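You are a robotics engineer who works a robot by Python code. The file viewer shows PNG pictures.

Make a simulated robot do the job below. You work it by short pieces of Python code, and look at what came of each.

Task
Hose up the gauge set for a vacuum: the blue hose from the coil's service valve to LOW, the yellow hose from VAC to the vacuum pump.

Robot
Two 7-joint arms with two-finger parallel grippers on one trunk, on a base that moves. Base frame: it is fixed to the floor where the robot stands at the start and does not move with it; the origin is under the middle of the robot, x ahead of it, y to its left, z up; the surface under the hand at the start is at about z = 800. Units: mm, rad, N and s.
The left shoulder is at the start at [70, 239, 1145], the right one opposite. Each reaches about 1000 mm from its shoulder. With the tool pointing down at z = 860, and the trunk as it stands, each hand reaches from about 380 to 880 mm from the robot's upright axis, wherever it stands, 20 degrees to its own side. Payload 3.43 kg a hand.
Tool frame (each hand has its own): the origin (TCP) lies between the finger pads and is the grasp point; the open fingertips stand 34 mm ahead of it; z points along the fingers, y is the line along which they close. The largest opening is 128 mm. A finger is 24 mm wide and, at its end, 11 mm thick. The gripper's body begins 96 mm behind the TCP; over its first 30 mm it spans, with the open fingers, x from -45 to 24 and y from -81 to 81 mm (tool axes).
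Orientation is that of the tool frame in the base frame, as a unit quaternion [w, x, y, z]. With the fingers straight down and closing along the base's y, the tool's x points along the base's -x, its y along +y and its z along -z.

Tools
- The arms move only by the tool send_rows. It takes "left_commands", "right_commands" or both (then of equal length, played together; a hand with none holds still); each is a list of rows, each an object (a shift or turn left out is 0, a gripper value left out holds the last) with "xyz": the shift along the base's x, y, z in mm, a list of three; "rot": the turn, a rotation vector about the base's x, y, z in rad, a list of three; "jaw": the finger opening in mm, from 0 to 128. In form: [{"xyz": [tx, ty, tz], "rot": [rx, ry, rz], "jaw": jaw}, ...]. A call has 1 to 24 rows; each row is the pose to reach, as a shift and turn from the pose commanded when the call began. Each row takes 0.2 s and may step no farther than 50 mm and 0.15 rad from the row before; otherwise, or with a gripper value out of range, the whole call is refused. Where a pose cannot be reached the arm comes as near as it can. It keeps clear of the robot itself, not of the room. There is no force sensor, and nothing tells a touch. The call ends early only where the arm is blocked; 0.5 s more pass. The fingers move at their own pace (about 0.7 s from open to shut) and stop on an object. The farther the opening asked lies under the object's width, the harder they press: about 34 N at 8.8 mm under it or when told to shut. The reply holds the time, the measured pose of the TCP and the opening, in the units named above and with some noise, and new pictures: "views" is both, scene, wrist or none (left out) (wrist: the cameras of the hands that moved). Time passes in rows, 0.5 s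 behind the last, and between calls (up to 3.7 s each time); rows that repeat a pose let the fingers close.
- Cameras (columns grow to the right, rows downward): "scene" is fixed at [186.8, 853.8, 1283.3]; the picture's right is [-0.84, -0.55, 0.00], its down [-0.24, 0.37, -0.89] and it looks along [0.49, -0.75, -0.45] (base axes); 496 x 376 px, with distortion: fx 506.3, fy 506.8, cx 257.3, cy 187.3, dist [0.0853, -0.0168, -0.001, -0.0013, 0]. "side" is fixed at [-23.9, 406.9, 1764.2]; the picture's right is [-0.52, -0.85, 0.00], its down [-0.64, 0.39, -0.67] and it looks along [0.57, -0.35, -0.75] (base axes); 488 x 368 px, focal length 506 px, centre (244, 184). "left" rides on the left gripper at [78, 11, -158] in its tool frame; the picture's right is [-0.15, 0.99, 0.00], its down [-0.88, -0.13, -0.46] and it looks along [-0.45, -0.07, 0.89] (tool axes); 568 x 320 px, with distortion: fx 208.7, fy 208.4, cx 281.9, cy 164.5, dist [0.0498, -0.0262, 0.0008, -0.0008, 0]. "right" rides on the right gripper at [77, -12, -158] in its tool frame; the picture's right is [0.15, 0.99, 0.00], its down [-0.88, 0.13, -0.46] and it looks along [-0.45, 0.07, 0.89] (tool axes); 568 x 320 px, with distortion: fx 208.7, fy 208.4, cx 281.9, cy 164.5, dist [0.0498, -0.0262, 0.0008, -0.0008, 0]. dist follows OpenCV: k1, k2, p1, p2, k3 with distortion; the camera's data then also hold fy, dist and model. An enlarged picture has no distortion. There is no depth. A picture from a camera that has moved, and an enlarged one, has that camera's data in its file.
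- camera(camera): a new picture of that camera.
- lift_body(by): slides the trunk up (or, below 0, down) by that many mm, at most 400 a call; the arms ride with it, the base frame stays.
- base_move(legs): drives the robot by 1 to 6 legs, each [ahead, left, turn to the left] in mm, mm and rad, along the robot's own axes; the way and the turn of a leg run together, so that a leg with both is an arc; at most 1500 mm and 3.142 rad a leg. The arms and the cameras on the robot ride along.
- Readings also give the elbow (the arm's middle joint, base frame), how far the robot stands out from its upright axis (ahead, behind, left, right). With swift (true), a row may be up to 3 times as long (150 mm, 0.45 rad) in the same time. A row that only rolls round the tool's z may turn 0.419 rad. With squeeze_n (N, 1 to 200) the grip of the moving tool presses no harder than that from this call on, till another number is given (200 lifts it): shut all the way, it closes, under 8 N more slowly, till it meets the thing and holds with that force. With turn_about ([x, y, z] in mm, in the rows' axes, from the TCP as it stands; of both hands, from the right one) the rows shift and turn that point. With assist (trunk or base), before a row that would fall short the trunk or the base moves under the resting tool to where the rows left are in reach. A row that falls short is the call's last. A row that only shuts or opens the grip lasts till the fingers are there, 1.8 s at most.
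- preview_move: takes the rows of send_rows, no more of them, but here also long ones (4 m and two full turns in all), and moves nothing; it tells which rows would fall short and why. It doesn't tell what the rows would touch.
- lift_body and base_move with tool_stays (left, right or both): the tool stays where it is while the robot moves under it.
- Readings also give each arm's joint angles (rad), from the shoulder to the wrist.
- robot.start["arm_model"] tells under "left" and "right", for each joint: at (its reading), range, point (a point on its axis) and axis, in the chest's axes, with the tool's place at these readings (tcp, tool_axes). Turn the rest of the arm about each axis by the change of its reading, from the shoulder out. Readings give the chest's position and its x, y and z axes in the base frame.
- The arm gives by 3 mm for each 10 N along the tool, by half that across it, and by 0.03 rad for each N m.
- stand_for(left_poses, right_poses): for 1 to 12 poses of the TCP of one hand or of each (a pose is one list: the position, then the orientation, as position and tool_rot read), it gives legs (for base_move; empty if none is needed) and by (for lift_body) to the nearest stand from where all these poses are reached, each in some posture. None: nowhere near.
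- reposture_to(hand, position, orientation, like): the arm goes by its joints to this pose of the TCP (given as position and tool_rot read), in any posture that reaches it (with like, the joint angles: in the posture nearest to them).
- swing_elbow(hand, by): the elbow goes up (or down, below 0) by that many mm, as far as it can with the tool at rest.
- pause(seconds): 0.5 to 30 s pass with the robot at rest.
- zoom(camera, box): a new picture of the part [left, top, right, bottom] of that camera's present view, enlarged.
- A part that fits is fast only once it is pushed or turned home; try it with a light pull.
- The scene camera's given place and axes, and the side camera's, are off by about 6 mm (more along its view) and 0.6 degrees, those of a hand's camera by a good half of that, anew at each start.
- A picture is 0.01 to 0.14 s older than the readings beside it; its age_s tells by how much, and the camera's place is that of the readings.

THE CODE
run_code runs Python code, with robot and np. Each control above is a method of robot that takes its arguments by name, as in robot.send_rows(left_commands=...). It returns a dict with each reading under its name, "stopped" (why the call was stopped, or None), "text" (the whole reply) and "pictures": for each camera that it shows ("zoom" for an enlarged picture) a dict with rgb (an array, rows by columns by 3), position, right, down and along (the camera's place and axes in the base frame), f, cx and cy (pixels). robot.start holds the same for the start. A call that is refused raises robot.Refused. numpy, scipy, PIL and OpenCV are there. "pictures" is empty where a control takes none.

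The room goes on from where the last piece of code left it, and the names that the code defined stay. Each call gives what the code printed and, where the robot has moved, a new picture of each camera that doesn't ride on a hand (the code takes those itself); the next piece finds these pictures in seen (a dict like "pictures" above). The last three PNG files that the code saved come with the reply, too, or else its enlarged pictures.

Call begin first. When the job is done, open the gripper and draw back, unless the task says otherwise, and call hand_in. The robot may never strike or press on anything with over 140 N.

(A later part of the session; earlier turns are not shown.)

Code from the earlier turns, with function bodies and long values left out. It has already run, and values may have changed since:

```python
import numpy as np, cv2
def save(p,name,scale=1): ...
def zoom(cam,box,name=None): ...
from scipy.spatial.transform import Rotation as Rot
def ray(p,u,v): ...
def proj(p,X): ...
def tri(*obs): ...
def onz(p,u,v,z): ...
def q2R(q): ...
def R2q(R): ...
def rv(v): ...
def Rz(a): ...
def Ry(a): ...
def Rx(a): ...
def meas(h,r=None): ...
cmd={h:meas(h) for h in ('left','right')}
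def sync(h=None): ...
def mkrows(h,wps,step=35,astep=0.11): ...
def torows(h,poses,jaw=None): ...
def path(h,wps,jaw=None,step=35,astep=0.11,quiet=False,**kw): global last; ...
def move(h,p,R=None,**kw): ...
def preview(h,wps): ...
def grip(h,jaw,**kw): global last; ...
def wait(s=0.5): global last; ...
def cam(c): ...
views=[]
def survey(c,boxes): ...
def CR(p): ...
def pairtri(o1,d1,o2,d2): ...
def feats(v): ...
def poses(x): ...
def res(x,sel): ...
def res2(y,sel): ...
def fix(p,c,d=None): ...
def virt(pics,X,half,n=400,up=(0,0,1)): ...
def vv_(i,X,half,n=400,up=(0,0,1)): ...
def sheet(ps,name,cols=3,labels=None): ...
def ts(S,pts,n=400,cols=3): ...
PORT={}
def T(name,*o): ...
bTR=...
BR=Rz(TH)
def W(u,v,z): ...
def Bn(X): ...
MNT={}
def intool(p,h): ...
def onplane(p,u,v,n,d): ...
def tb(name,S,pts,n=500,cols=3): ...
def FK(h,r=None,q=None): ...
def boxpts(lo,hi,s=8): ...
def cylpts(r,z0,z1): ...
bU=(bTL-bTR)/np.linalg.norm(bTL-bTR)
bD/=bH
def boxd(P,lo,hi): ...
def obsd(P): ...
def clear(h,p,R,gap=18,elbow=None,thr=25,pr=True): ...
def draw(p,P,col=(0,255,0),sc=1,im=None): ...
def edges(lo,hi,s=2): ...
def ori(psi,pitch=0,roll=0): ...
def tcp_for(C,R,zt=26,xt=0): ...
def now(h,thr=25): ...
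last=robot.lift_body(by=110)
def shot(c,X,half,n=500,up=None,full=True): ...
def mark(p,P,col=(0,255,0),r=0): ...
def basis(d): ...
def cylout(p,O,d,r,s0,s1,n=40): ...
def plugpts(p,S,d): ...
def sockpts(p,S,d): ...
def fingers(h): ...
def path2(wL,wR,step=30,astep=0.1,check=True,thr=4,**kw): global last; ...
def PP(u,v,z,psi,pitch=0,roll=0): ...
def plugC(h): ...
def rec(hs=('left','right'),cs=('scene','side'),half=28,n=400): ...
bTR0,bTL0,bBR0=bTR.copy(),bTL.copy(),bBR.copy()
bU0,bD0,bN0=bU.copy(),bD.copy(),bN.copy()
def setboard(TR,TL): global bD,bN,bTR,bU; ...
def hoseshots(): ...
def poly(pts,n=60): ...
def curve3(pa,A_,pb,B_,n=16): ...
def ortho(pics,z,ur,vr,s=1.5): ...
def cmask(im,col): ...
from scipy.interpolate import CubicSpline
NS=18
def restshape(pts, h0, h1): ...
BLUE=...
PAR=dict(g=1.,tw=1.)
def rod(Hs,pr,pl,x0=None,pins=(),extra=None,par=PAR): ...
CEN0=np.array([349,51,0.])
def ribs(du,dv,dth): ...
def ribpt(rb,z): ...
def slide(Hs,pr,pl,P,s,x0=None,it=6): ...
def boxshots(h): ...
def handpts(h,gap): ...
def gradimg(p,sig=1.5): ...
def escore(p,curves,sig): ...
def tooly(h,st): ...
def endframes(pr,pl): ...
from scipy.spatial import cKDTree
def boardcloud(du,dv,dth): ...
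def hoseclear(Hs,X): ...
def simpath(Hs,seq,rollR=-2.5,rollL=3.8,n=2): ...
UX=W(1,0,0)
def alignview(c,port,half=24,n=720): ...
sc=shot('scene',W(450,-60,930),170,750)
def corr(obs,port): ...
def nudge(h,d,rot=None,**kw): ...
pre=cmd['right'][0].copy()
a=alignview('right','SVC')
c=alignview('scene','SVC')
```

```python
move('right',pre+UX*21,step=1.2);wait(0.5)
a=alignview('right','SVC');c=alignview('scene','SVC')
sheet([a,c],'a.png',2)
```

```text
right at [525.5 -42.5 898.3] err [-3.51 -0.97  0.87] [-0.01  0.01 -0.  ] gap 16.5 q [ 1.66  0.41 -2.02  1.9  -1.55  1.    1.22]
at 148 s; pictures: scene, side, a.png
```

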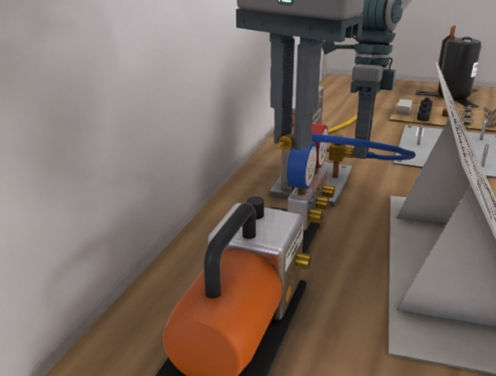

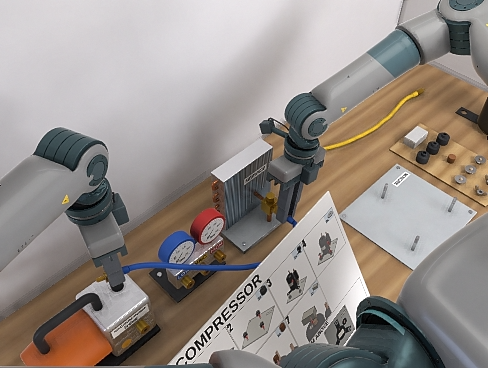

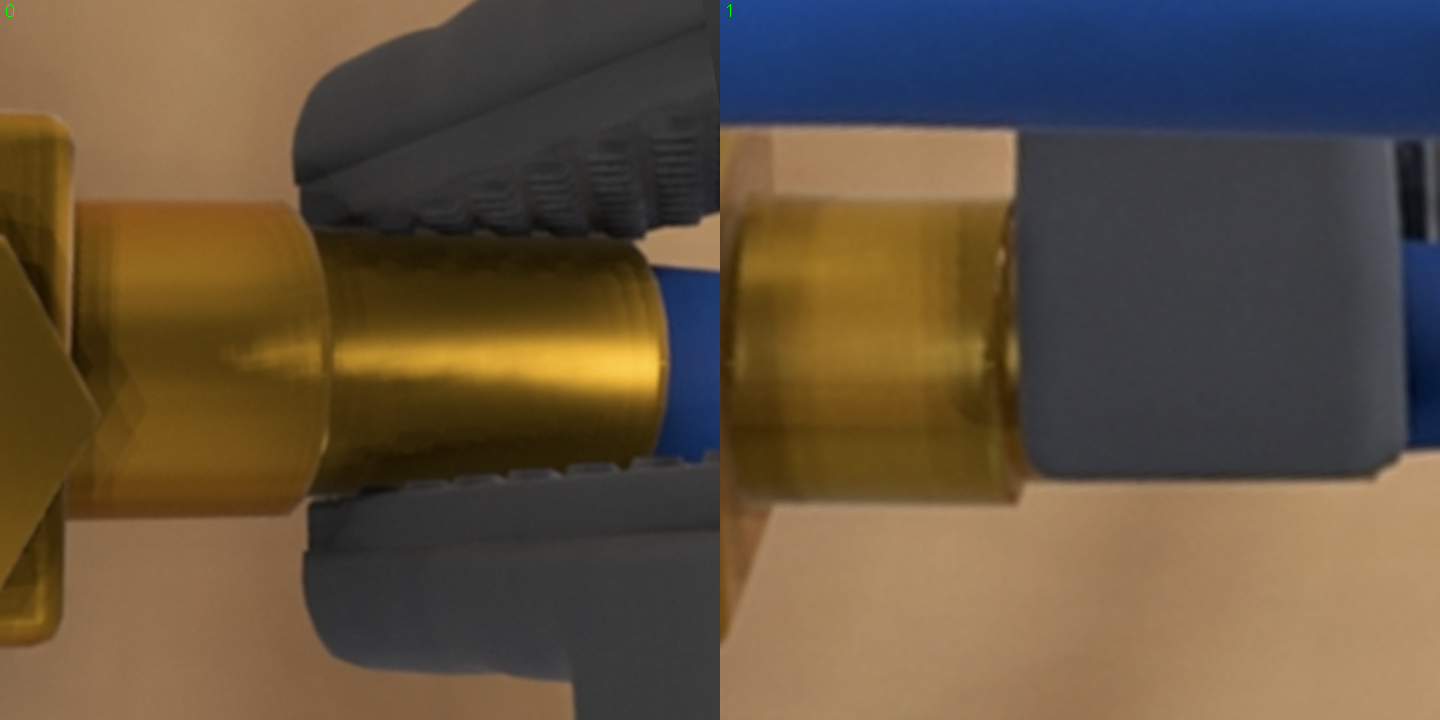

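```python
move('right',pre+UX*22,step=1);wait(0.5)
c0=alignview('scene','SVC',24,500)
move('right',pre+UX*17.2,step=1);wait(0.5)
c1=alignview('scene','SVC',24,500);a1=alignview('right','SVC',24,500)
sheet([c0,c1,a1],'a.png',3)
```

```text
right at [525.5 -42.5 898.3] err [-4.49 -1.19  0.87] [-0.01  0.01 -0.  ] gap 16.5 q [ 1.66  0.41 -2.02  1.9  -1.55  1.    1.22]
right at [525.3 -42.6 898.1] err [-0.01 -0.21  0.67] [-0.01  0.01 -0.  ] gap 16.5 q [ 1.66  0.42 -2.02  1.91 -1.57  0.99  1.23]
at 150 s; pictures: scene, side, a.png
```

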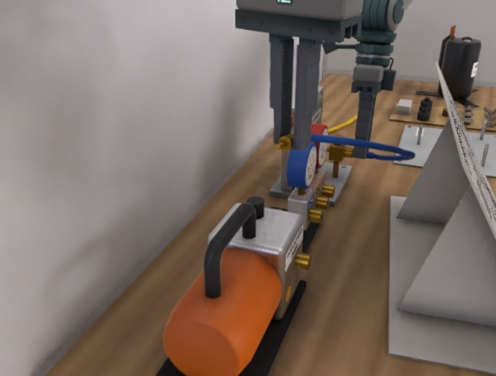

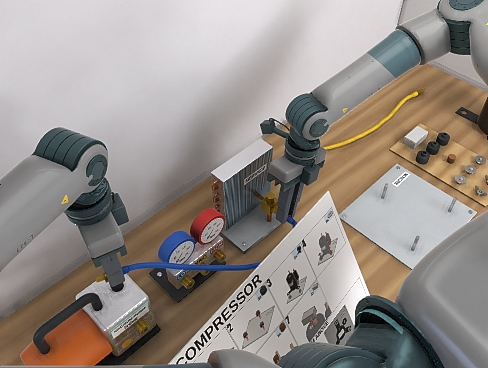

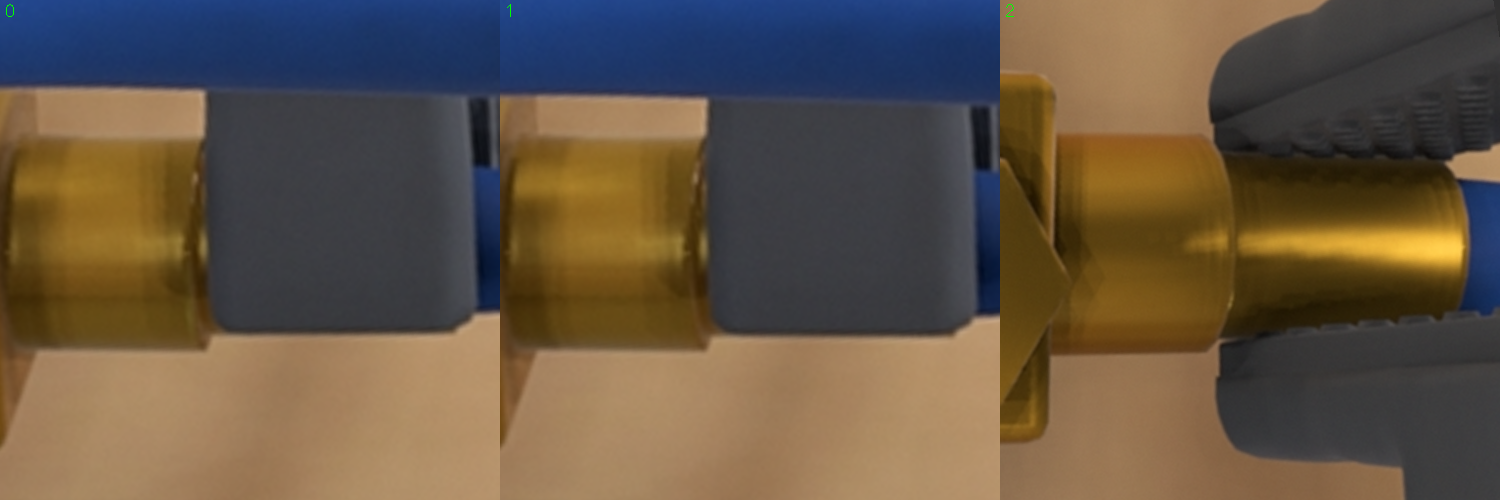

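```python
move('right',pre+UX*16,step=1);wait(0.5)
c0=alignview('scene','SVC',24,500);a0=alignview('right','SVC',24,500)
move('right',pre+UX*19.5,step=1);wait(0.5)
c1=alignview('scene','SVC',24,500)
sheet([c0,a0,c1],'a.png',3)
```

```text
right at [525.2 -42.6 898.1] err [1.06 0.06 0.67] [-0.  0. -0.] gap 16.5 q [ 1.66  0.42 -2.02  1.92 -1.57  0.99  1.24]
right at [525.4 -42.6 898.3] err [-2.15 -0.73  0.87] [-0.01  0.01  0.  ] gap 16.5 q [ 1.66  0.41 -2.02  1.91 -1.56  1.    1.23]
at 153 s; pictures: scene, side, a.png
```

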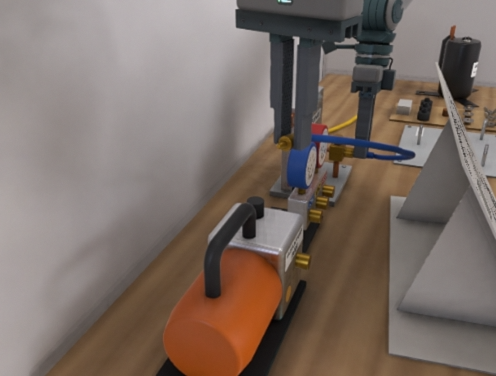

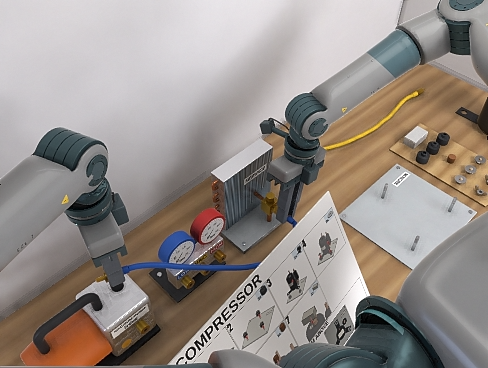

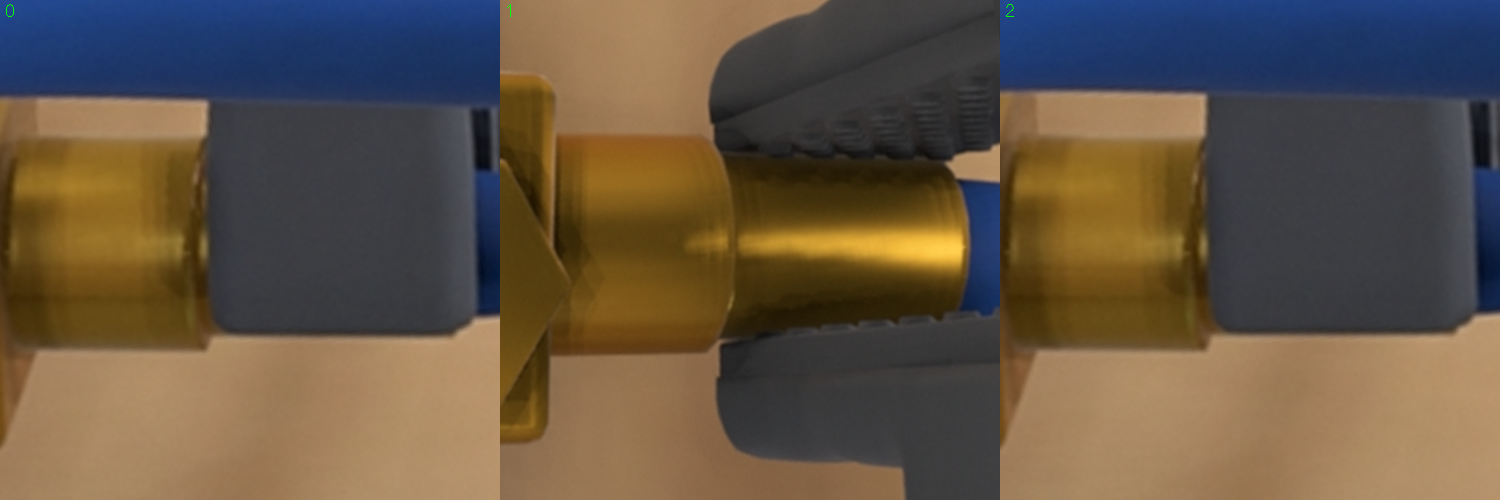

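```python
s_before=cam('scene')
grip('right',34);wait(0.5)
a0=alignview('right','SVC',30,500)
p,R=cmd['right'];move('right',p-R[:,2]*50,step=15);wait(0.5)
c1=alignview('scene','SVC',30,500);d1=alignview('side','SVC',30,500)
sheet([a0,c1,d1],'a.png',3)
sc=shot('scene',W(450,-60,930),170,750);save(sc,'b.png')
```

```text
right gap 34.4 None
right at [528.5 -51.  947.2] err [-1.01 -0.67  0.53] [-0.  0. -0.] gap 34.4 q [ 1.73  0.45 -1.99  1.94 -1.49  1.04  1.2 ]
at 156 s; pictures: scene, side, a.png, b.png
```

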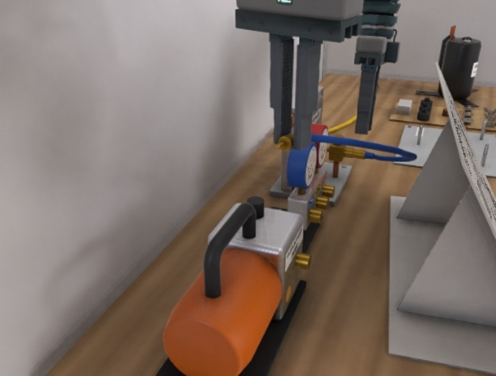

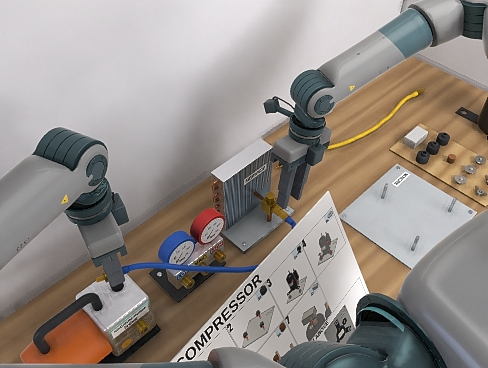

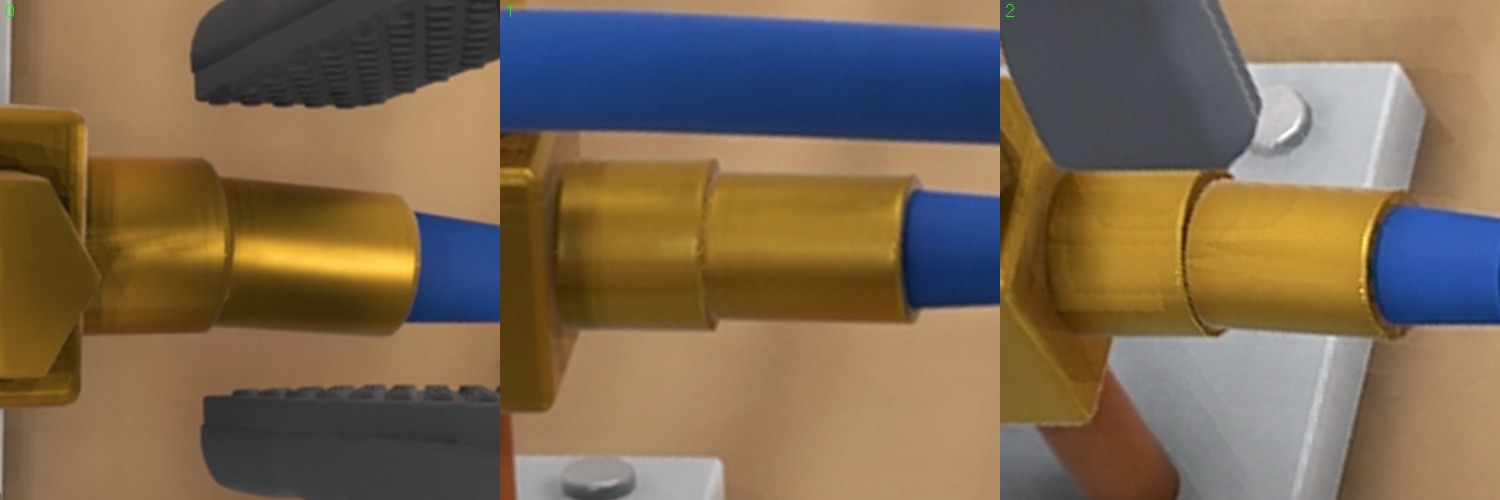

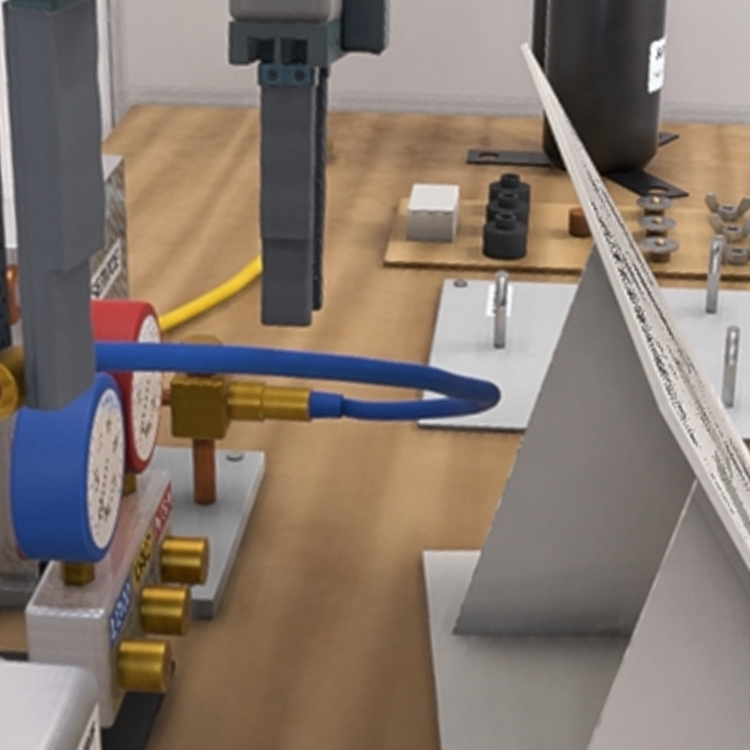

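```python
def boardgrip(down,inn,tilt):
    z=np.cos(np.radians(tilt))*bU+np.sin(np.radians(tilt))*bD;x=np.sin(np.radians(tilt))*bU-np.cos(np.radians(tilt))*bD
    R=np.stack([x,np.cross(z,x),z],1);return bTR+bD*down+bU*inn,R
for tilt in (0,15,30):
    C_,R=boardgrip(45,15,tilt);p=tcp_for(C_,R,15)
    print(tilt,Bn(p),Bn(R.T));clear('right',p,R,36,thr=30)
    preview('right',[(W(480,-280,1050),ori(0,0,20)),(p-R[:,2]*90,R),(p,R)])
    t,Rm=MNT['right'];o=p+R@t;print('LOW dir in cam',(R@Rm).T@(PORT['LOW']-o))
```

```text
0 [ 366.06 -137.21 1028.27] [[ 0.5   0.06  0.86]
 [ 0.86  0.1  -0.51]
 [-0.12  0.99 -0.  ]]
right [(15.0, 'fing', 'board')]
every row is in reach
LOW dir in cam [223.72 -36.75 414.21]
15 [ 367.96 -136.46 1031.61] [[ 0.46  0.32  0.83]
 [ 0.86  0.1  -0.51]
 [-0.25  0.94 -0.23]]
right [(15.0, 'fing', 'board')]
every row is in reach
LOW dir in cam [231.96 -88.26 392.67]
30 [ 369.61 -134.75 1034.72] [[ 0.38  0.55  0.74]
 [ 0.86  0.1  -0.51]
 [-0.35  0.83 -0.43]]
right [(15.0, 'fing', 'board')]
every row is in reach
LOW dir in cam [ 240.09 -132.35  358.41]
at 156 s; pictures: scene, side
```

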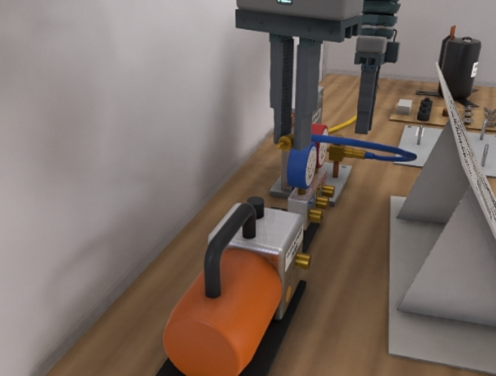

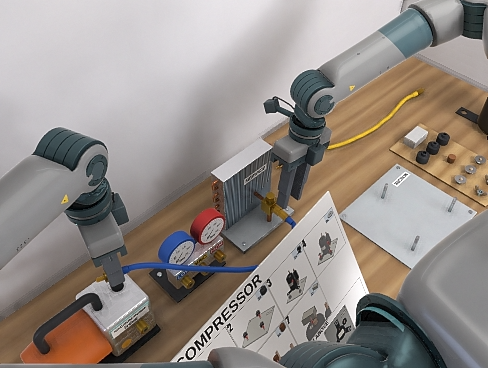

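```python
C_,R=boardgrip(45,15,15);pB=tcp_for(C_,R,15);RB=R
move('right',W(490,-200,1040),ori(0,0,10))
move('right',W(440,-290,1080),ori(0,0,30));now('right')
p1,R1=cmd['right'];w=Rot.from_matrix(RB@R1.T).as_rotvec();p2=pB-RB[:,2]*110
move('right',(p1+p2)/2,rv(w/2)@R1);now('right')
move('right',p2,RB);now('right');wait(0.5)
a=shot('right',C_,90,600);save(a['F'],'b.png',2)
BE=np.vstack([bTR+np.linspace(0,200,100)[:,None]*bU,bTR+np.linspace(0,200,100)[:,None]*bD])
b=shot('side',C_,120,600);c=shot('scene',C_,120,600)
sheet([mark(a,BE),mark(b,BE),mark(c,BE)],'a.png',3)
```

```text
right at [ 520.8  -84.5 1040.5] err [-1.69 -0.22  0.5 ] [-0.  0. -0.] gap 34.4 q [ 1.88  0.56 -1.91  2.01 -1.33  1.15  1.14]
right at [ 492.7 -184.7 1081.4] err [-1.39 -1.46  1.4 ] [-0.01  0.    0.  ] gap 34.4 q [ 1.81  0.98 -1.78  2.08 -1.1   1.12  0.75]
right bench [ 438.32 -291.11 1081.4 ] elbow [ 186.94 -638.55 1311.  ] upper (238, 'comp')
right [(120.9, 'fing', 'board')]
right at [ 465.6 -165.4 1069.8] err [-0.91 -1.34  1.58] [-0.01 -0.   -0.  ] gap 34.4 q [ 1.5   1.11 -1.61  2.07 -0.81  0.94 -0.15]
right bench [ 416.27 -266.19 1069.8 ] elbow [ 144.33 -655.47 1236.6 ] upper (179, 'comp')
right [(89.6, 'fing', 'board')]
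right at [ 439.4 -145.2 1057.1] err [ 0.47 -0.32  0.65] [ 0.   -0.01 -0.  ] gap 34.4 q [ 1.14  1.01 -1.39  1.9  -0.48  1.16 -1.04]
right bench [ 395.31 -240.6  1057.1 ] elbow [ 162.92 -638.12 1152.7 ] upper (119, 'comp')
right [(71.6, 'fing', 'board')]
at 164 s; pictures: scene, side, b.png, a.png
```

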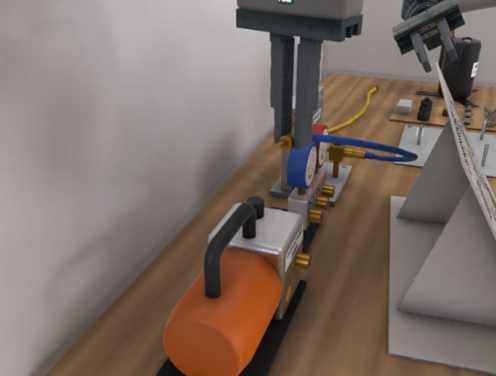

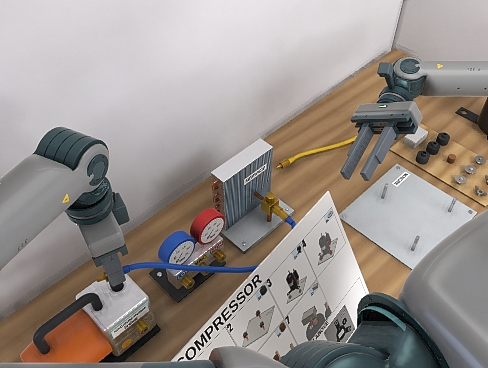

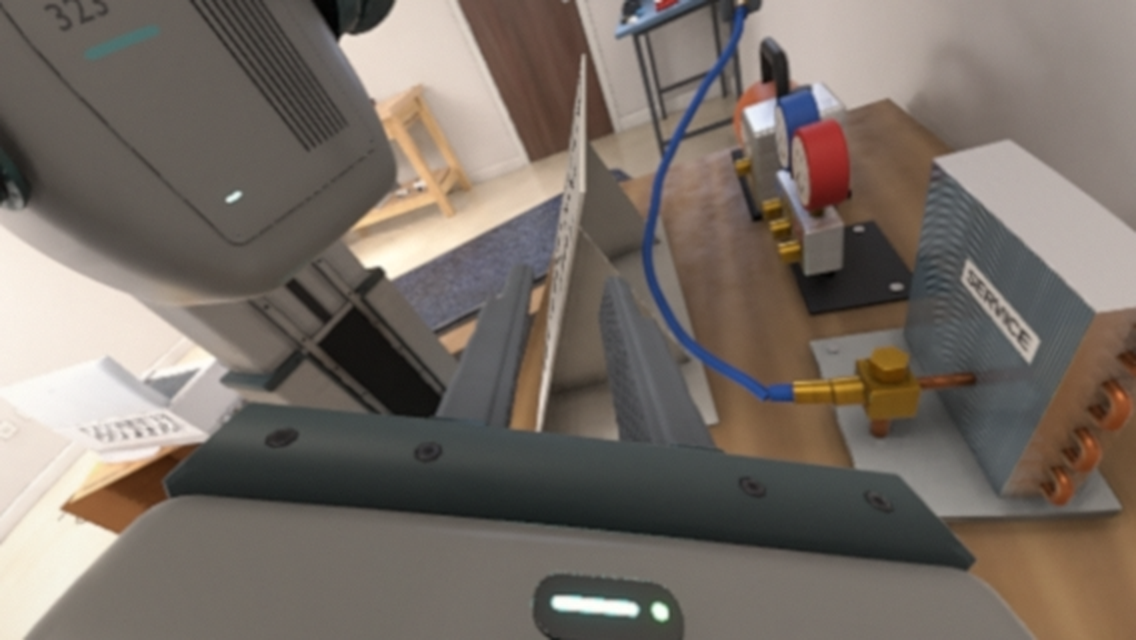

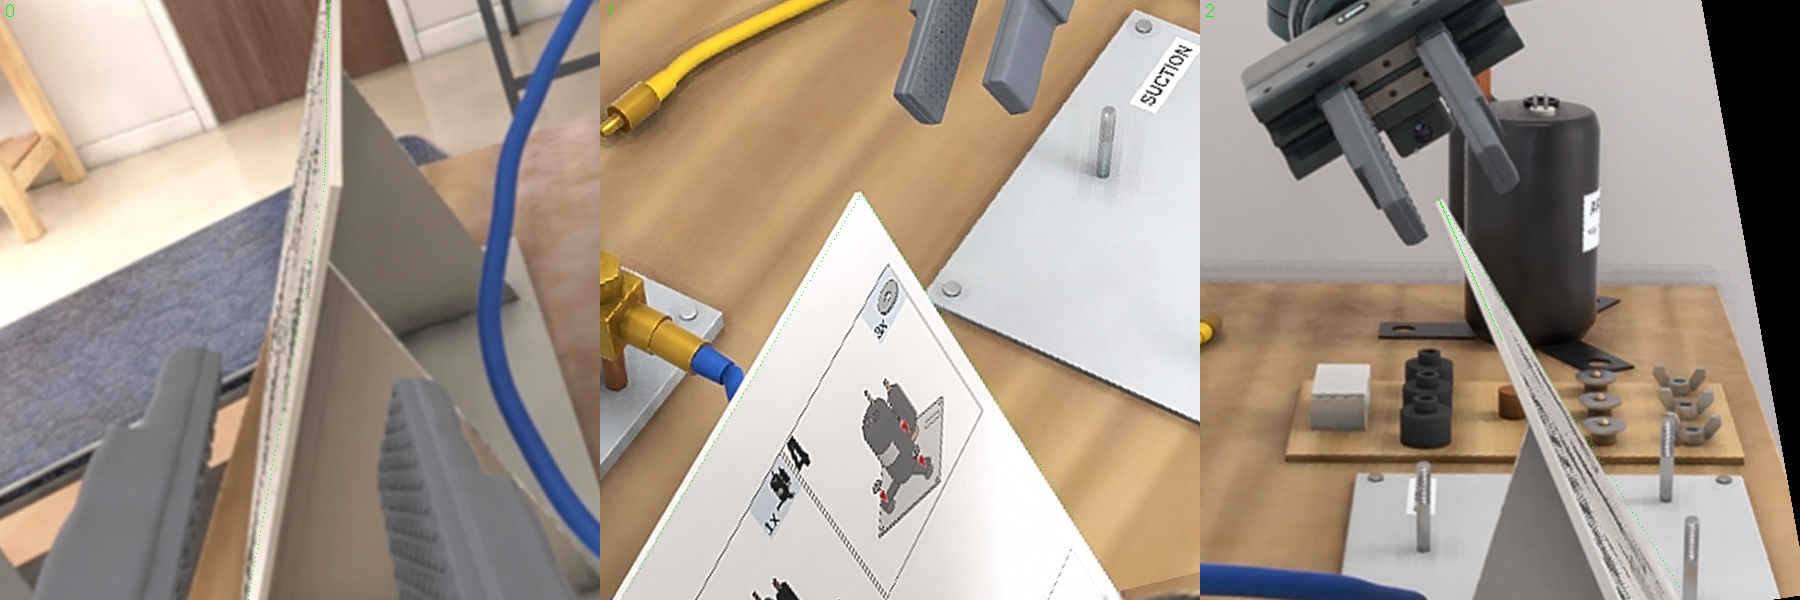

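```python
pB=pB+RB[:,1]*1.0
move('right',pB-RB[:,2]*45,RB,step=20);move('right',pB,RB,step=10)
s_before=shot('scene',W(380,-50,930),170,600)
grip('right',0,squeeze_n=25);wait(0.5)
s_after=shot('scene',W(380,-50,930),170,600);a=shot('right',C_,50,600)
sheet([s_before,s_after,a],'a.png',3)
SV=(501,-156,872,0,0,7.5)
def cross(X,rb):
    f,t=rb;n=np.cross(t-f,Rz(11.8)[:,0]);n/=np.linalg.norm(n);Y=CubicSpline(np.arange(NS+1),X)(np.linspace(0,NS,300));d=(Y-f)@n
    k=abs(d).argmin();P=Y[k];return P.round(0),round(k/299*469),round(P[0]-ribpt(rb,P[2])[0],1)
BT=cKDTree(boardcloud(-25,0,0));rb=ribs(-25,0,0)['R']
for L in [(520,200,1040,60,0,4),(520,200,1040,60,30,4),(510,170,1020,45,45,4),(510,170,1020,45,60,4),(500,170,1000,30,55,4),(510,170,1000,30,55,25),(520,170,1050,30,40,25),(520,150,1060,10,40,25),(510,170,980,20,60,20),(540,170,1060,20,45,20)]:
    X,_,_=rod(BLUE,SV,L);print(L,cross(X,rb),hoseclear(BLUE,X),X[:,2].max().round())
```

```text
right at [ 411.8  -87.3 1041.1] err [ 1.41  1.18 -0.16] [-0.   -0.01  0.  ] gap 34.4 q [ 1.13  0.95 -1.44  2.   -0.54  0.99 -1.  ]
right at [ 388.3  -48.8 1031.5] err [-1.77  0.83  0.4 ] [ 0.   -0.01 -0.  ] gap 34.4 q [ 1.11  0.89 -1.47  2.07 -0.6   0.87 -0.95]
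right gap 2.7 None
(520, 200, 1040, 60, 0, 4) (array([369., -69., 918.]), 152, np.float64(-36.4)) (np.float64(-6.1), array([369., -70., 917.]), (56, 'gauges')) 1040.0
(520, 200, 1040, 60, 30, 4) (array([384., -66., 941.]), 155, np.float64(-13.9)) (np.float64(-5.6), array([384., -66., 940.]), (56, 'svcport')) 1063.0
(510, 170, 1020, 45, 45, 4) (array([369., -69., 950.]), 168, np.float64(-25.3)) (np.float64(-6.1), array([369., -69., 950.]), (56, 'svcport')) 1060.0
(510, 170, 1020, 45, 60, 4) (array([382., -66., 958.]), 166, np.float64(-9.9)) (np.float64(-5.3), array([382., -68., 957.]), (56, 'svcport')) 1073.0
(500, 170, 1000, 30, 55, 4) (array([370., -69., 946.]), 163, np.float64(-26.3)) (np.float64(-5.6), array([370., -69., 946.]), (56, 'svcport')) 1051.0
(510, 170, 1000, 30, 55, 25) (array([370., -69., 958.]), 174, np.float64(-22.4)) (np.float64(-5.7), array([370., -70., 958.]), (51, 'gauges')) 1050.0
(520, 170, 1050, 30, 40, 25) (array([378., -68., 962.]), 171, np.float64(-13.3)) (np.float64(-5.8), array([378., -66., 963.]), (56, 'svcport')) 1079.0
(520, 150, 1060, 10, 40, 25) (array([373., -68., 965.]), 174, np.float64(-16.6)) (np.float64(-5.9), array([373., -69., 964.]), (56, 'svcport')) 1088.0
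(510, 170, 980, 20, 60, 20) (array([369., -69., 949.]), 168, np.float64(-26.0)) (np.float64(-5.3), array([369., -68., 951.]), (43, 'gauges')) 1038.0
(540, 170, 1060, 20, 45, 20) (array([394., -63., 963.]), 165, np.float64(3.4)) (np.float64(1.9), array([394., -69., 958.]), (56, 'svcport')) 1092.0
at 169 s; pictures: scene, side, a.png
```

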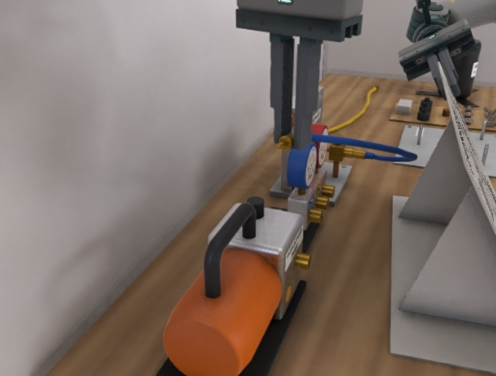

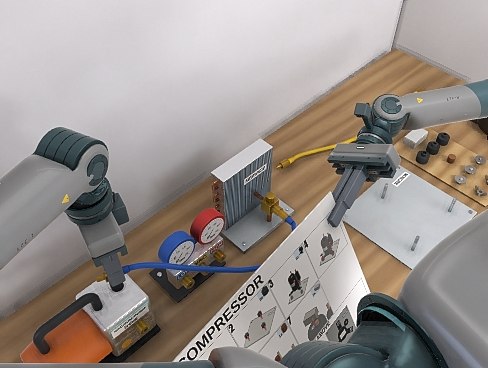

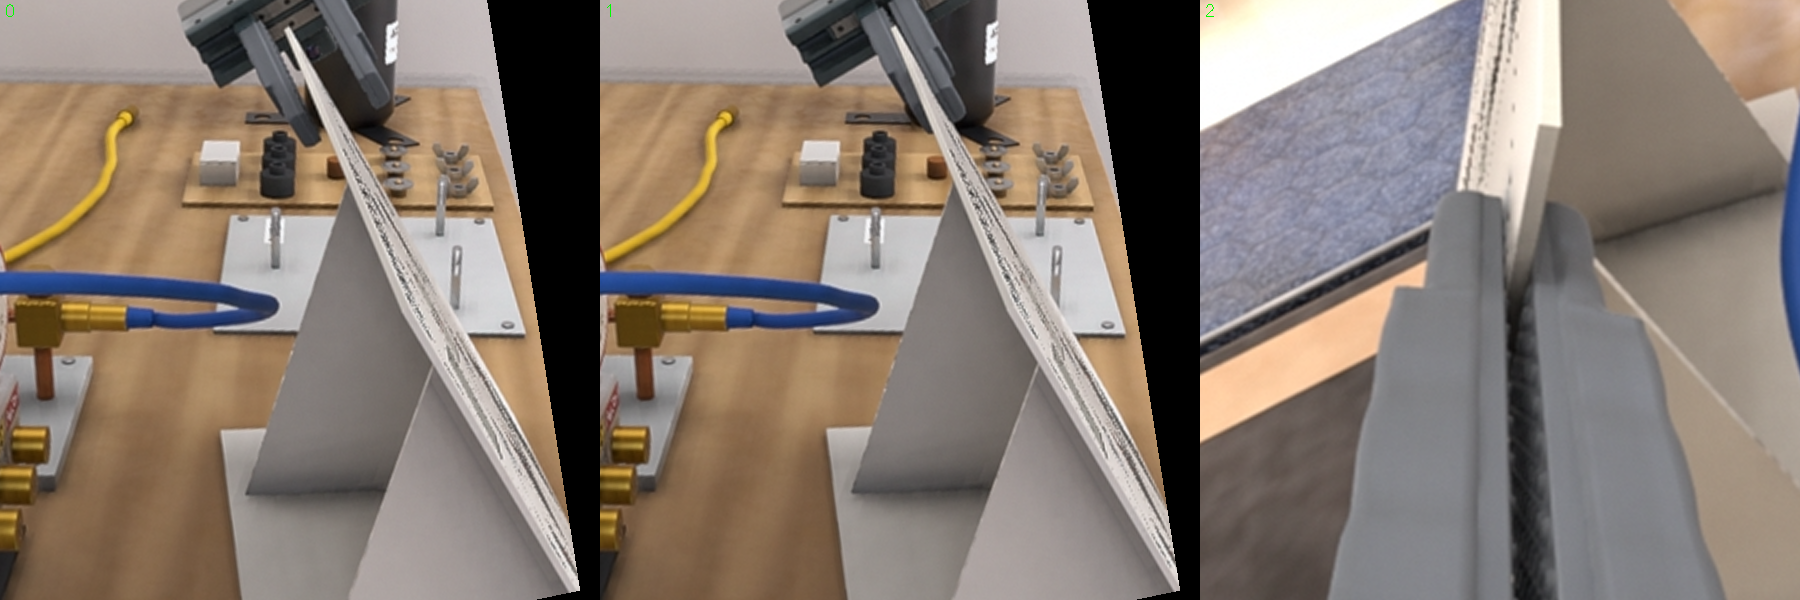

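```python
def contactfn(rb,du,dv,dth,log=None):
    f,t=rb;nb=Rz(11.8+dth)[:,0];tb_=Rz(11.8+dth)[:,1];e=(t-f)/np.linalg.norm(t-f);ne=np.cross(tb_,e);ne*=np.sign(ne@nb)
    TRb=CEN0+Rz(dth)@(Bn(bTR0)-CEN0)+[du,dv,0];nB=Rz(dth)@Bn(bN0);nB*=np.sign(nB@nb)
    def ex(X):
        d=(X-f)@tb_;k=np.where((d[:-1]*d[1:]<=0))[0]
        if len(k):
            k=k[np.argmin(X[k,0])];P=X[k]+(X[k+1]-X[k])*d[k]/(d[k]-d[k+1]);g=min(0,(P-f)@ne-6.5)
        else: P=X[0];g=0
        gb=np.minimum(0,(X-TRb)@nB-7)*(X[:,2]<1075)
        if log is not None: log[:]=[P,g*ne+gb.sum()*nB]
        return np.r_[g,gb]*1.0
    return ex
def simcontact(Hs,seq,rib,bp,x0=None,n=3,hand=None):
    prev=None;Wh=PAR['g']*1e4/200**3*Hs['L']
    for pr,pl in seq:
        pr=np.array(pr,float);pl=np.array(pl,float)
        for t in ([1] if prev is None else np.arange(1,n+1)/n):
            a_=pr if prev is None else prev[0]+(pr-prev[0])*t;b_=pl if prev is None else prev[1]+(pl-prev[1])*t
            lg=[];ex=contactfn(ribs(*bp)[rib],*bp,lg);X,x0,_=rod(Hs,a_,b_,x0,extra=ex);ex(X)
            o=hoseclear(Hs,X)[2];hc=clear(hand,*PP(*(b_ if hand=='left' else a_)),18,pr=False)[0] if hand else ''
            print((b_ if hand!='right' else a_).round(0),'contact',lg[0].round(0),'F',(lg[1]/Wh).round(1),o,hc)
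        prev=(pr,pl)
    return X,x0
seq=[(SV,L) for L in [(532,243,1047,75,0,0),(530,185,1055,35,30,10),(500,150,1010,15,25,10),(485,120,930,5,10,5),(482,108,872,0,0,0),(501,108,872,0,0,0)]]
for du in (-25,-40):
    print(du);Xb,xb=simcontact(BLUE,seq,'R',(du,0,0),hand='left')
print(Xb)
```

```text
-25
[ 532.  243. 1047.   75.    0.    0.] contact [404. -61. 918.] F [0. 0. 0.] (50, 'gauges') (65.5, 'fing', 'handle')
[ 531.  224. 1050.   62.   10.    3.] contact [397. -62. 939.] F [-0.9 -0.2 -0.3] (56, 'svcport') (75.0, 'fing', 'handle')
[ 531.  204. 1052.   48.   20.    7.] contact [393. -63. 953.] F [-0.8 -0.2 -0.3] (56, 'svcport') (70.0, 'fing', 'gauges')
[ 530.  185. 1055.   35.   30.   10.] contact [390. -64. 961.] F [-0.7 -0.1 -0.2] (56, 'svcport') (42.2, 'wrist', 'wall')
[ 520.  173. 1040.   28.   28.   10.] contact [384. -65. 980.] F [-1.2 -0.2 -0.4] (56, 'svcport') (39.9, 'fing', 'gauges')
[ 510.  162. 1025.   22.   27.   10.] contact [379. -66. 993.] F [-1.5 -0.3 -0.5] (56, 'svcport') (23.3, 'fing', 'gauges')
[ 500.  150. 1010.   15.   25.   10.] contact [ 377.  -66. 1000.] F [-2.4 -0.5 -0.1] (56, 'svcport') (21.9, 'fing', 'gauges')
[495. 140. 983.  12.  20.   8.] contact [ 376.  -67. 1004.] F [-2.9 -0.6  0.1] (56, 'svcport') (17.7, 'fing', 'gauges')
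[490. 130. 957.   8.  15.   7.] contact [ 376.  -67. 1004.] F [-3.  -0.6 -0. ] (56, 'svcport') (17.4, 'fing', 'gauges')
[485. 120. 930.   5.  10.   5.] contact [ 376.  -67. 1001.] F [-3.  -0.6 -0.5] (56, 'svcport') (23.4, 'fing', 'gauges')
[484. 116. 911.   3.   7.   3.] contact [377. -66. 997.] F [-2.8 -0.6 -0.9] (56, 'svcport') (27.4, 'fing', 'gauges')
[483. 112. 891.   2.   3.   2.] contact [380. -66. 988.] F [-3.1 -0.6 -1. ] (56, 'svcport') (20.6, 'fing', 'pLOW')
[482. 108. 872.   0.   0.   0.] contact [383. -65. 978.] F [-3.3 -0.7 -1.1] (56, 'svcport') (21.5, 'fing', 'pLOW')
[488. 108. 872.   0.   0.   0.] contact [383. -65. 977.] F [-3.3 -0.7 -1.1] (56, 'svcport') (15.2, 'fing', 'pLOW')
[495. 108. 872.   0.   0.   0.] contact [383. -65. 976.] F [-3.3 -0.7 -1.1] (56, 'svcport') (8.8, 'fing', 'pLOW')
[501. 108. 872.   0.   0.   0.] contact [384. -65. 976.] F [-3.2 -0.7 -1.1] (56, 'pLOW') (2.5, 'fing', 'pLOW')
-40
[ 532.  243. 1047.   75.    0.    0.] contact [404. -58. 920.] F [0. 0. 0.] (50, 'gauges') (65.5, 'fing', 'handle')
[ 531.  224. 1050.   62.   10.    3.] contact [394. -60. 928.] F [0. 0. 0.] (56, 'svcport') (75.0, 'fing', 'handle')
[ 531.  204. 1052.   48.   20.    7.] contact [388. -61. 938.] F [0. 0. 0.] (56, 'svcport') (70.0, 'fing', 'gauges')
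[ 530.  185. 1055.   35.   30.   10.] contact [386. -62. 949.] F [0. 0. 0.] (56, 'svcport') (42.2, 'wrist', 'wall')
[ 520.  173. 1040.   28.   28.   10.] contact [376. -64. 960.] F [-0.8 -0.2 -0.3] (56, 'svcport') (39.9, 'fing', 'gauges')
[ 510.  162. 1025.   22.   27.   10.] contact [370. -65. 977.] F [-1.2 -0.3 -0.4] (56, 'svcport') (23.3, 'fing', 'gauges')
[ 500.  150. 1010.   15.   25.   10.] contact [366. -66. 988.] F [-1.6 -0.3 -0.5] (56, 'svcport') (21.9, 'fing', 'gauges')
[495. 140. 983.  12.  20.   8.] contact [364. -66. 994.] F [-2.  -0.4 -0.7] (56, 'svcport') (17.7, 'fing', 'gauges')
[490. 130. 957.   8.  15.   7.] contact [363. -66. 996.] F [-2.3 -0.5 -0.8] (56, 'svcport') (17.4, 'fing', 'gauges')
[485. 120. 930.   5.  10.   5.] contact [364. -66. 992.] F [-2.6 -0.5 -0.9] (56, 'svcport') (23.4, 'fing', 'gauges')
[484. 116. 911.   3.   7.   3.] contact [365. -66. 988.] F [-2.7 -0.6 -0.9] (56, 'svcport') (27.4, 'fing', 'gauges')
[483. 112. 891.   2.   3.   2.] contact [368. -65. 980.] F [-2.9 -0.6 -1. ] (56, 'svcport') (20.6, 'fing', 'pLOW')
[482. 108. 872.   0.   0.   0.] contact [371. -65. 970.] F [-3.1 -0.7 -1. ] (56, 'svcport') (21.5, 'fing', 'pLOW')
[488. 108. 872.   0.   0.   0.] contact [371. -65. 969.] F [-3.1 -0.6 -1. ] (56, 'svcport') (15.2, 'fing', 'pLOW')
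[495. 108. 872.   0.   0.   0.] contact [371. -65. 968.] F [-3.1 -0.6 -1. ] (56, 'svcport') (8.8, 'fing', 'pLOW')
[501. 108. 872.   0.   0.   0.] contact [372. -64. 967.] F [-3.  -0.6 -1. ] (56, 'pLOW') (2.5, 'fing', 'pLOW')
[[ 472.5  -156.    872.  ]
 [ 447.27 -151.2   876.35]
 [ 424.82 -144.29  887.61]
 [ 406.24 -136.31  904.02]
 [ 392.93 -123.4   922.32]
 [ 383.55 -107.25  940.48]
 [ 376.6   -87.97  956.55]
 [ 371.7   -64.5   966.73]
 [ 366.44  -39.21  970.05]
 [ 360.14  -13.94  969.88]
 [ 354.73   11.21  965.77]
 [ 354.     35.05  955.3 ]
 [ 357.39   56.95  941.61]
 [ 366.11   75.57  925.62]
 [ 379.91   90.52  909.36]
 [ 399.23   98.89  894.03]
 [ 422.06  102.08  881.9 ]
 [ 446.93  103.65  874.33]
 [ 472.51  108.    872.  ]]
at 169 s; pictures: none, as the robot has not moved
```

```python
def movechk(h,wps,thr=4,step=20,astep=0.07,skip=('table',),**kw):
    P=mkrows(h,wps,step,astep);m=min(min(x for x in clear(h,p,R,last[h+'_finger_gap'],pr=False) if x[2] not in skip) for p,R in P);print(h,'min clearance',m)
    if m[0]<thr: print('NOT MOVED');return False
    return path(h,wps,step=step,astep=astep,**kw)
movechk('left',[PP(530,185,1055,35,30,10)]);now('left')
def boardpics(du=0,dv=0,dth=0):
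    f=lambda p:BR@(CEN0+Rz(dth)@(np.array(p)-CEN0)+[du,dv,0])
    return [shot('scene',f([485.5,-134,805]),25,400),shot('scene',f([400,275,805]),25,400),shot('scene',f(Bn(bTR0)),25,400)]
ref=[vv_(17,W(485.5,-134,805),25,400),virt([views[17]['F']],W(400,275,805),25,400),vv_(17,bTR0,25,400)]
bp=boardpics(-40,15,-5.5);sheet(ref+bp,'a.png',3)
```

```text
left min clearance (42.2, 'wrist', 'wall')
left at [ 487.   307.5 1080.4] err [-0.08  0.09  1.52] [-0.01 -0.01  0.  ] gap 16.3 q [ 1.9   0.98 -1.96  1.79 -0.89  1.57  1.61]
left bench [ 543.82  189.69 1080.4 ] elbow [ 446.48  490.92 1326.8 ] upper (162, 'board')
left [(43.2, 'wrist', 'wall')]
at 173 s; pictures: scene, side, a.png
```

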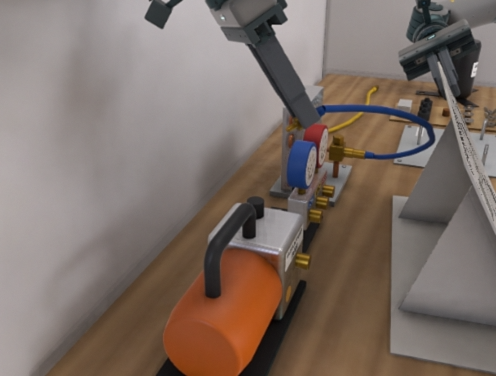

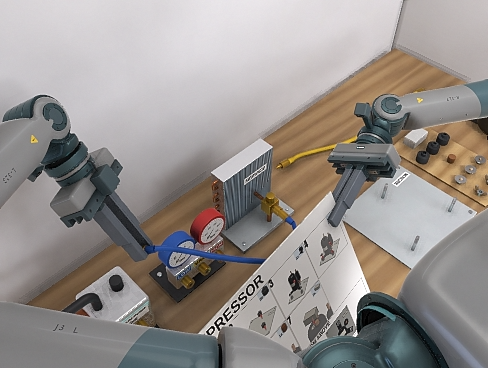

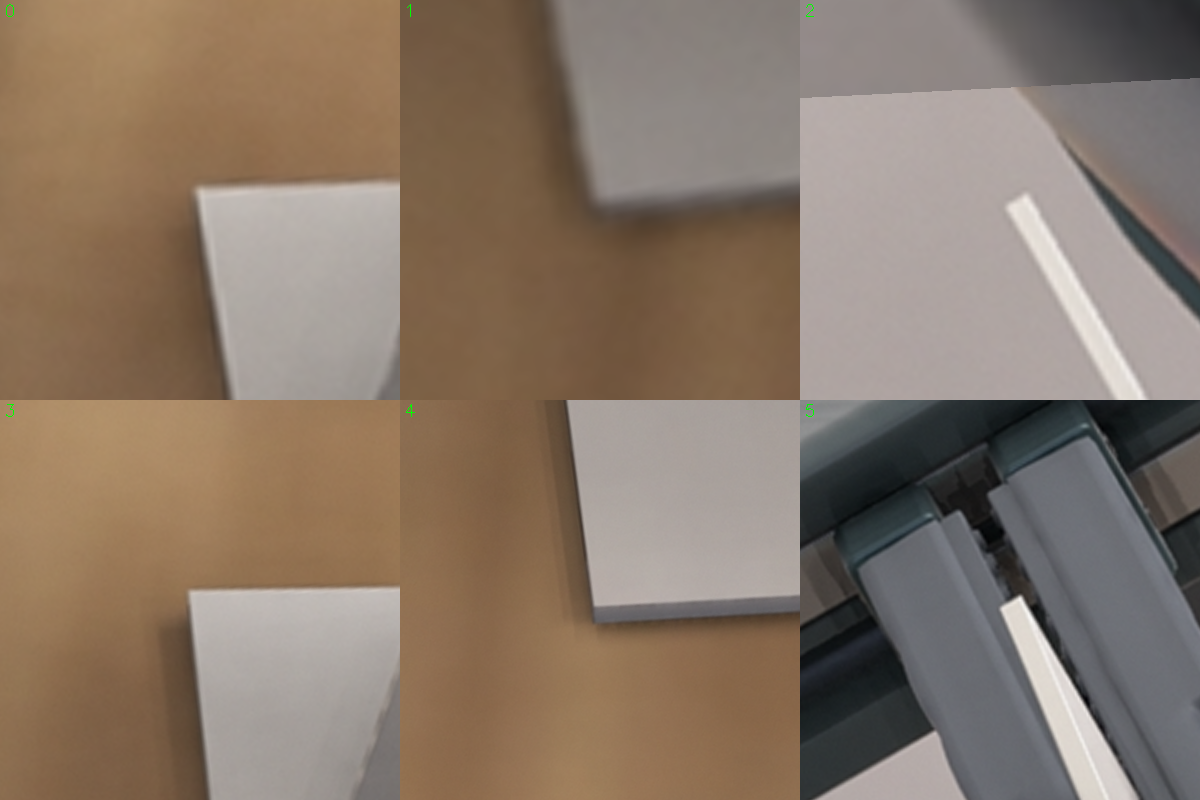

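```python
REFC=np.array([Bn(onz(ref[0],196,187,805)),Bn(onz(ref[1],197,203,805))])
def boardpose(pics,pR,pL):
    N=np.array([Bn(onz(pics[0],*pR,805)),Bn(onz(pics[1],*pL,805))])
    ang=lambda P:np.arctan2(*(P[1]-P[0])[[1,0]]);dth=np.degrees(ang(N)-ang(REFC))
    d=N.mean(0)-(CEN0+Rz(dth)@(REFC.mean(0)-CEN0));print('board du,dv,dth',d[:2],round(dth,2),'len',np.linalg.norm(N[1]-N[0]),np.linalg.norm(REFC[1]-REFC[0]));return d[0],d[1],dth
def useboard(bp_):
    global BT,BP
    BP=bp_;f=lambda p:BR@(CEN0+Rz(bp_[2])@(Bn(p)-CEN0)+[bp_[0],bp_[1],0]);setboard(f(bTR0),f(bTL0));BT=cKDTree(boardcloud(*bp_))
def boardmove(h,tgt,**kw):
    p,R=cmd[h];c0=BR@(CEN0+[BP[0],BP[1],0]);c1=BR@(CEN0+[tgt[0],tgt[1],0]);Q=Rz(tgt[2]-BP[2])
    ok=move(h,c1+Q@(p-c0),Q@R,step=4,astep=0.015,**kw);useboard(tgt);return ok
useboard(boardpose(bp,(189,190),(194,206)))
boardmove('right',(-24,0,0));wait(0.5)
bp=boardpics(*BP);sc=shot('scene',W(430,-60,930),170,800);sheet(bp,'a.png',3);save(sc,'b.png')
```

```text
board du,dv,dth [-39.36  15.59] -5.41 len 421.60912904827603 421.89379772242637
board turn -5.4 [('back', array([-38. ,   6.7]), 38.6), ('centre', array([-39.4,  15.6]), 42.3), ('front', array([-40.8,  24.5]), 47.6)]
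right at [ 424.2  -49.5 1032.1] err [-1.28  1.28  1.  ] [-0.01 -0.01  0.  ] gap 2.7 q [ 1.16  0.81 -1.47  1.9  -0.55  1.04 -1.  ]
board turn 0.0 [('back', array([-24.,  -0.]), 24.0), ('centre', array([-24.,  -0.]), 24.0), ('front', array([-24.,  -0.]), 24.0)]
at 176 s; pictures: scene, side, a.png, b.png
```

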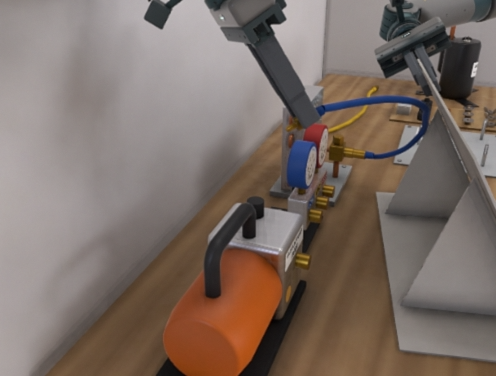

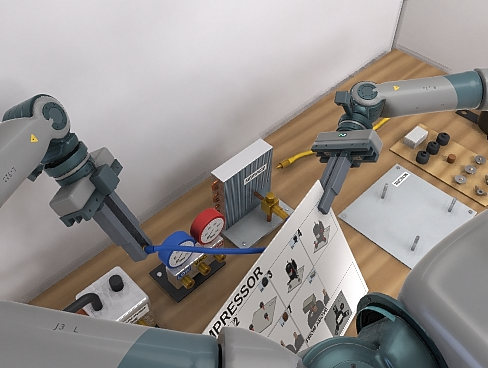

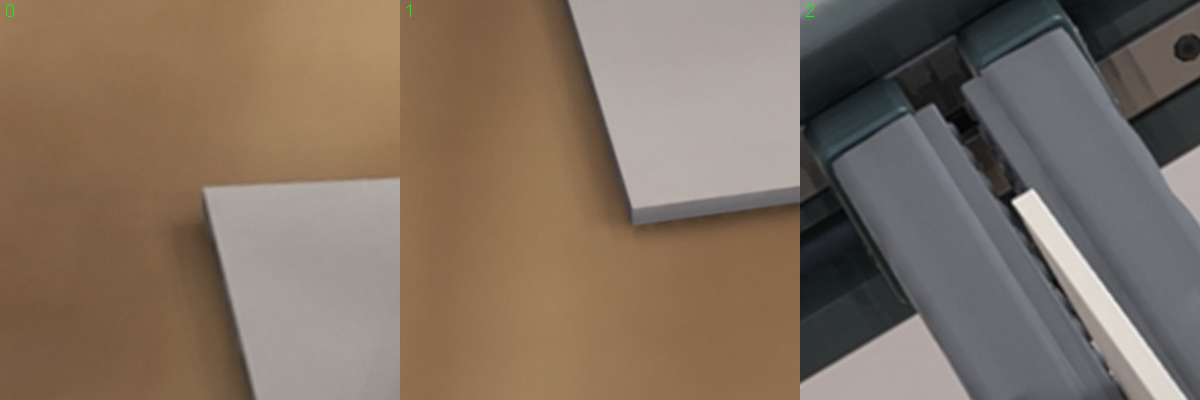

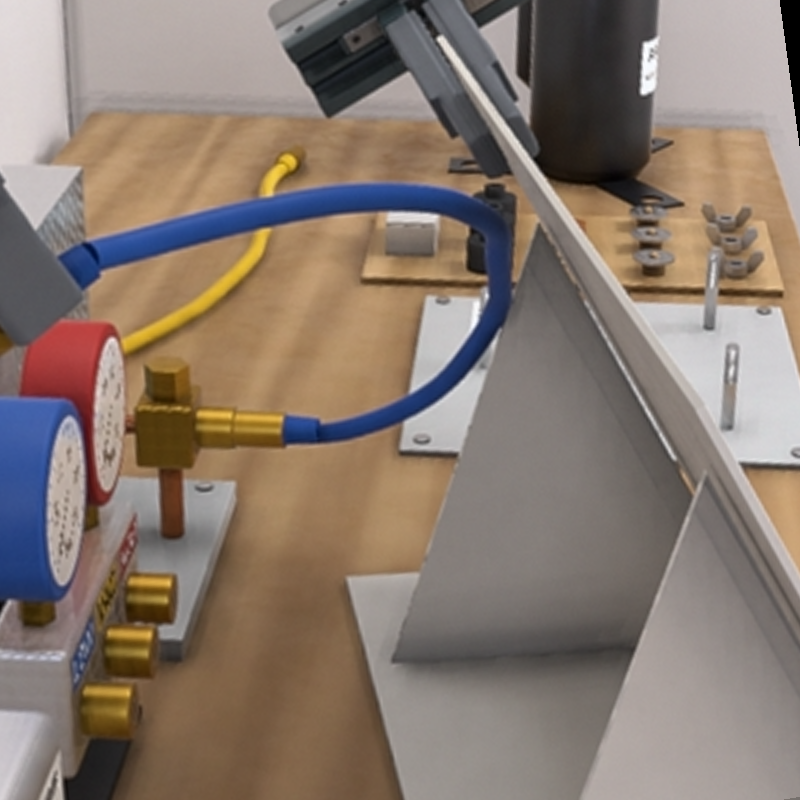

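```python
boardpose(bp,(203,187),(232,209))
movechk('left',[PP(500,150,1010,15,25,10)],step=12,astep=0.05,skip=('table',))
s1=shot('scene',W(430,-60,930),170,750)
movechk('left',[PP(485,120,930,5,10,5)],step=12,astep=0.05);now('left');wait(0.5)
s2=shot('scene',W(430,-60,930),170,750);sheet([s1,s2],'a.png',2)
save(fix(cam('right'),'right'),'b.png',2);save(fix(cam('left'),'left'),'c.png',2)
```

```text
board du,dv,dth [-26.52  -0.22] 0.42 len 423.7095126059746 421.89379772242637
left min clearance (20.9, 'fing', 'gauges')
left at [ 465.   262.3 1036.7] err [-0.78  1.68  1.71] [-0.01 -0.   -0.01] gap 16.3 q [ 1.84  0.85 -1.95  1.92 -1.04  1.54  1.49]
left min clearance (16.7, 'fing', 'gauges')
left at [450.4 225.1 960.6] err [-0.38 -0.46  3.13] [-0.01  0.   -0.01] gap 16.3 q [ 1.77  0.79 -2.01  2.16 -1.43  1.31  1.61]
left bench [489.58 117.67 960.6 ] elbow [ 498.5  421.7 1302.8] upper (141, 'board')
left [(24.7, 'fing', 'gauges')]
at 180 s; pictures: scene, side, a.png, b.png, c.png
```

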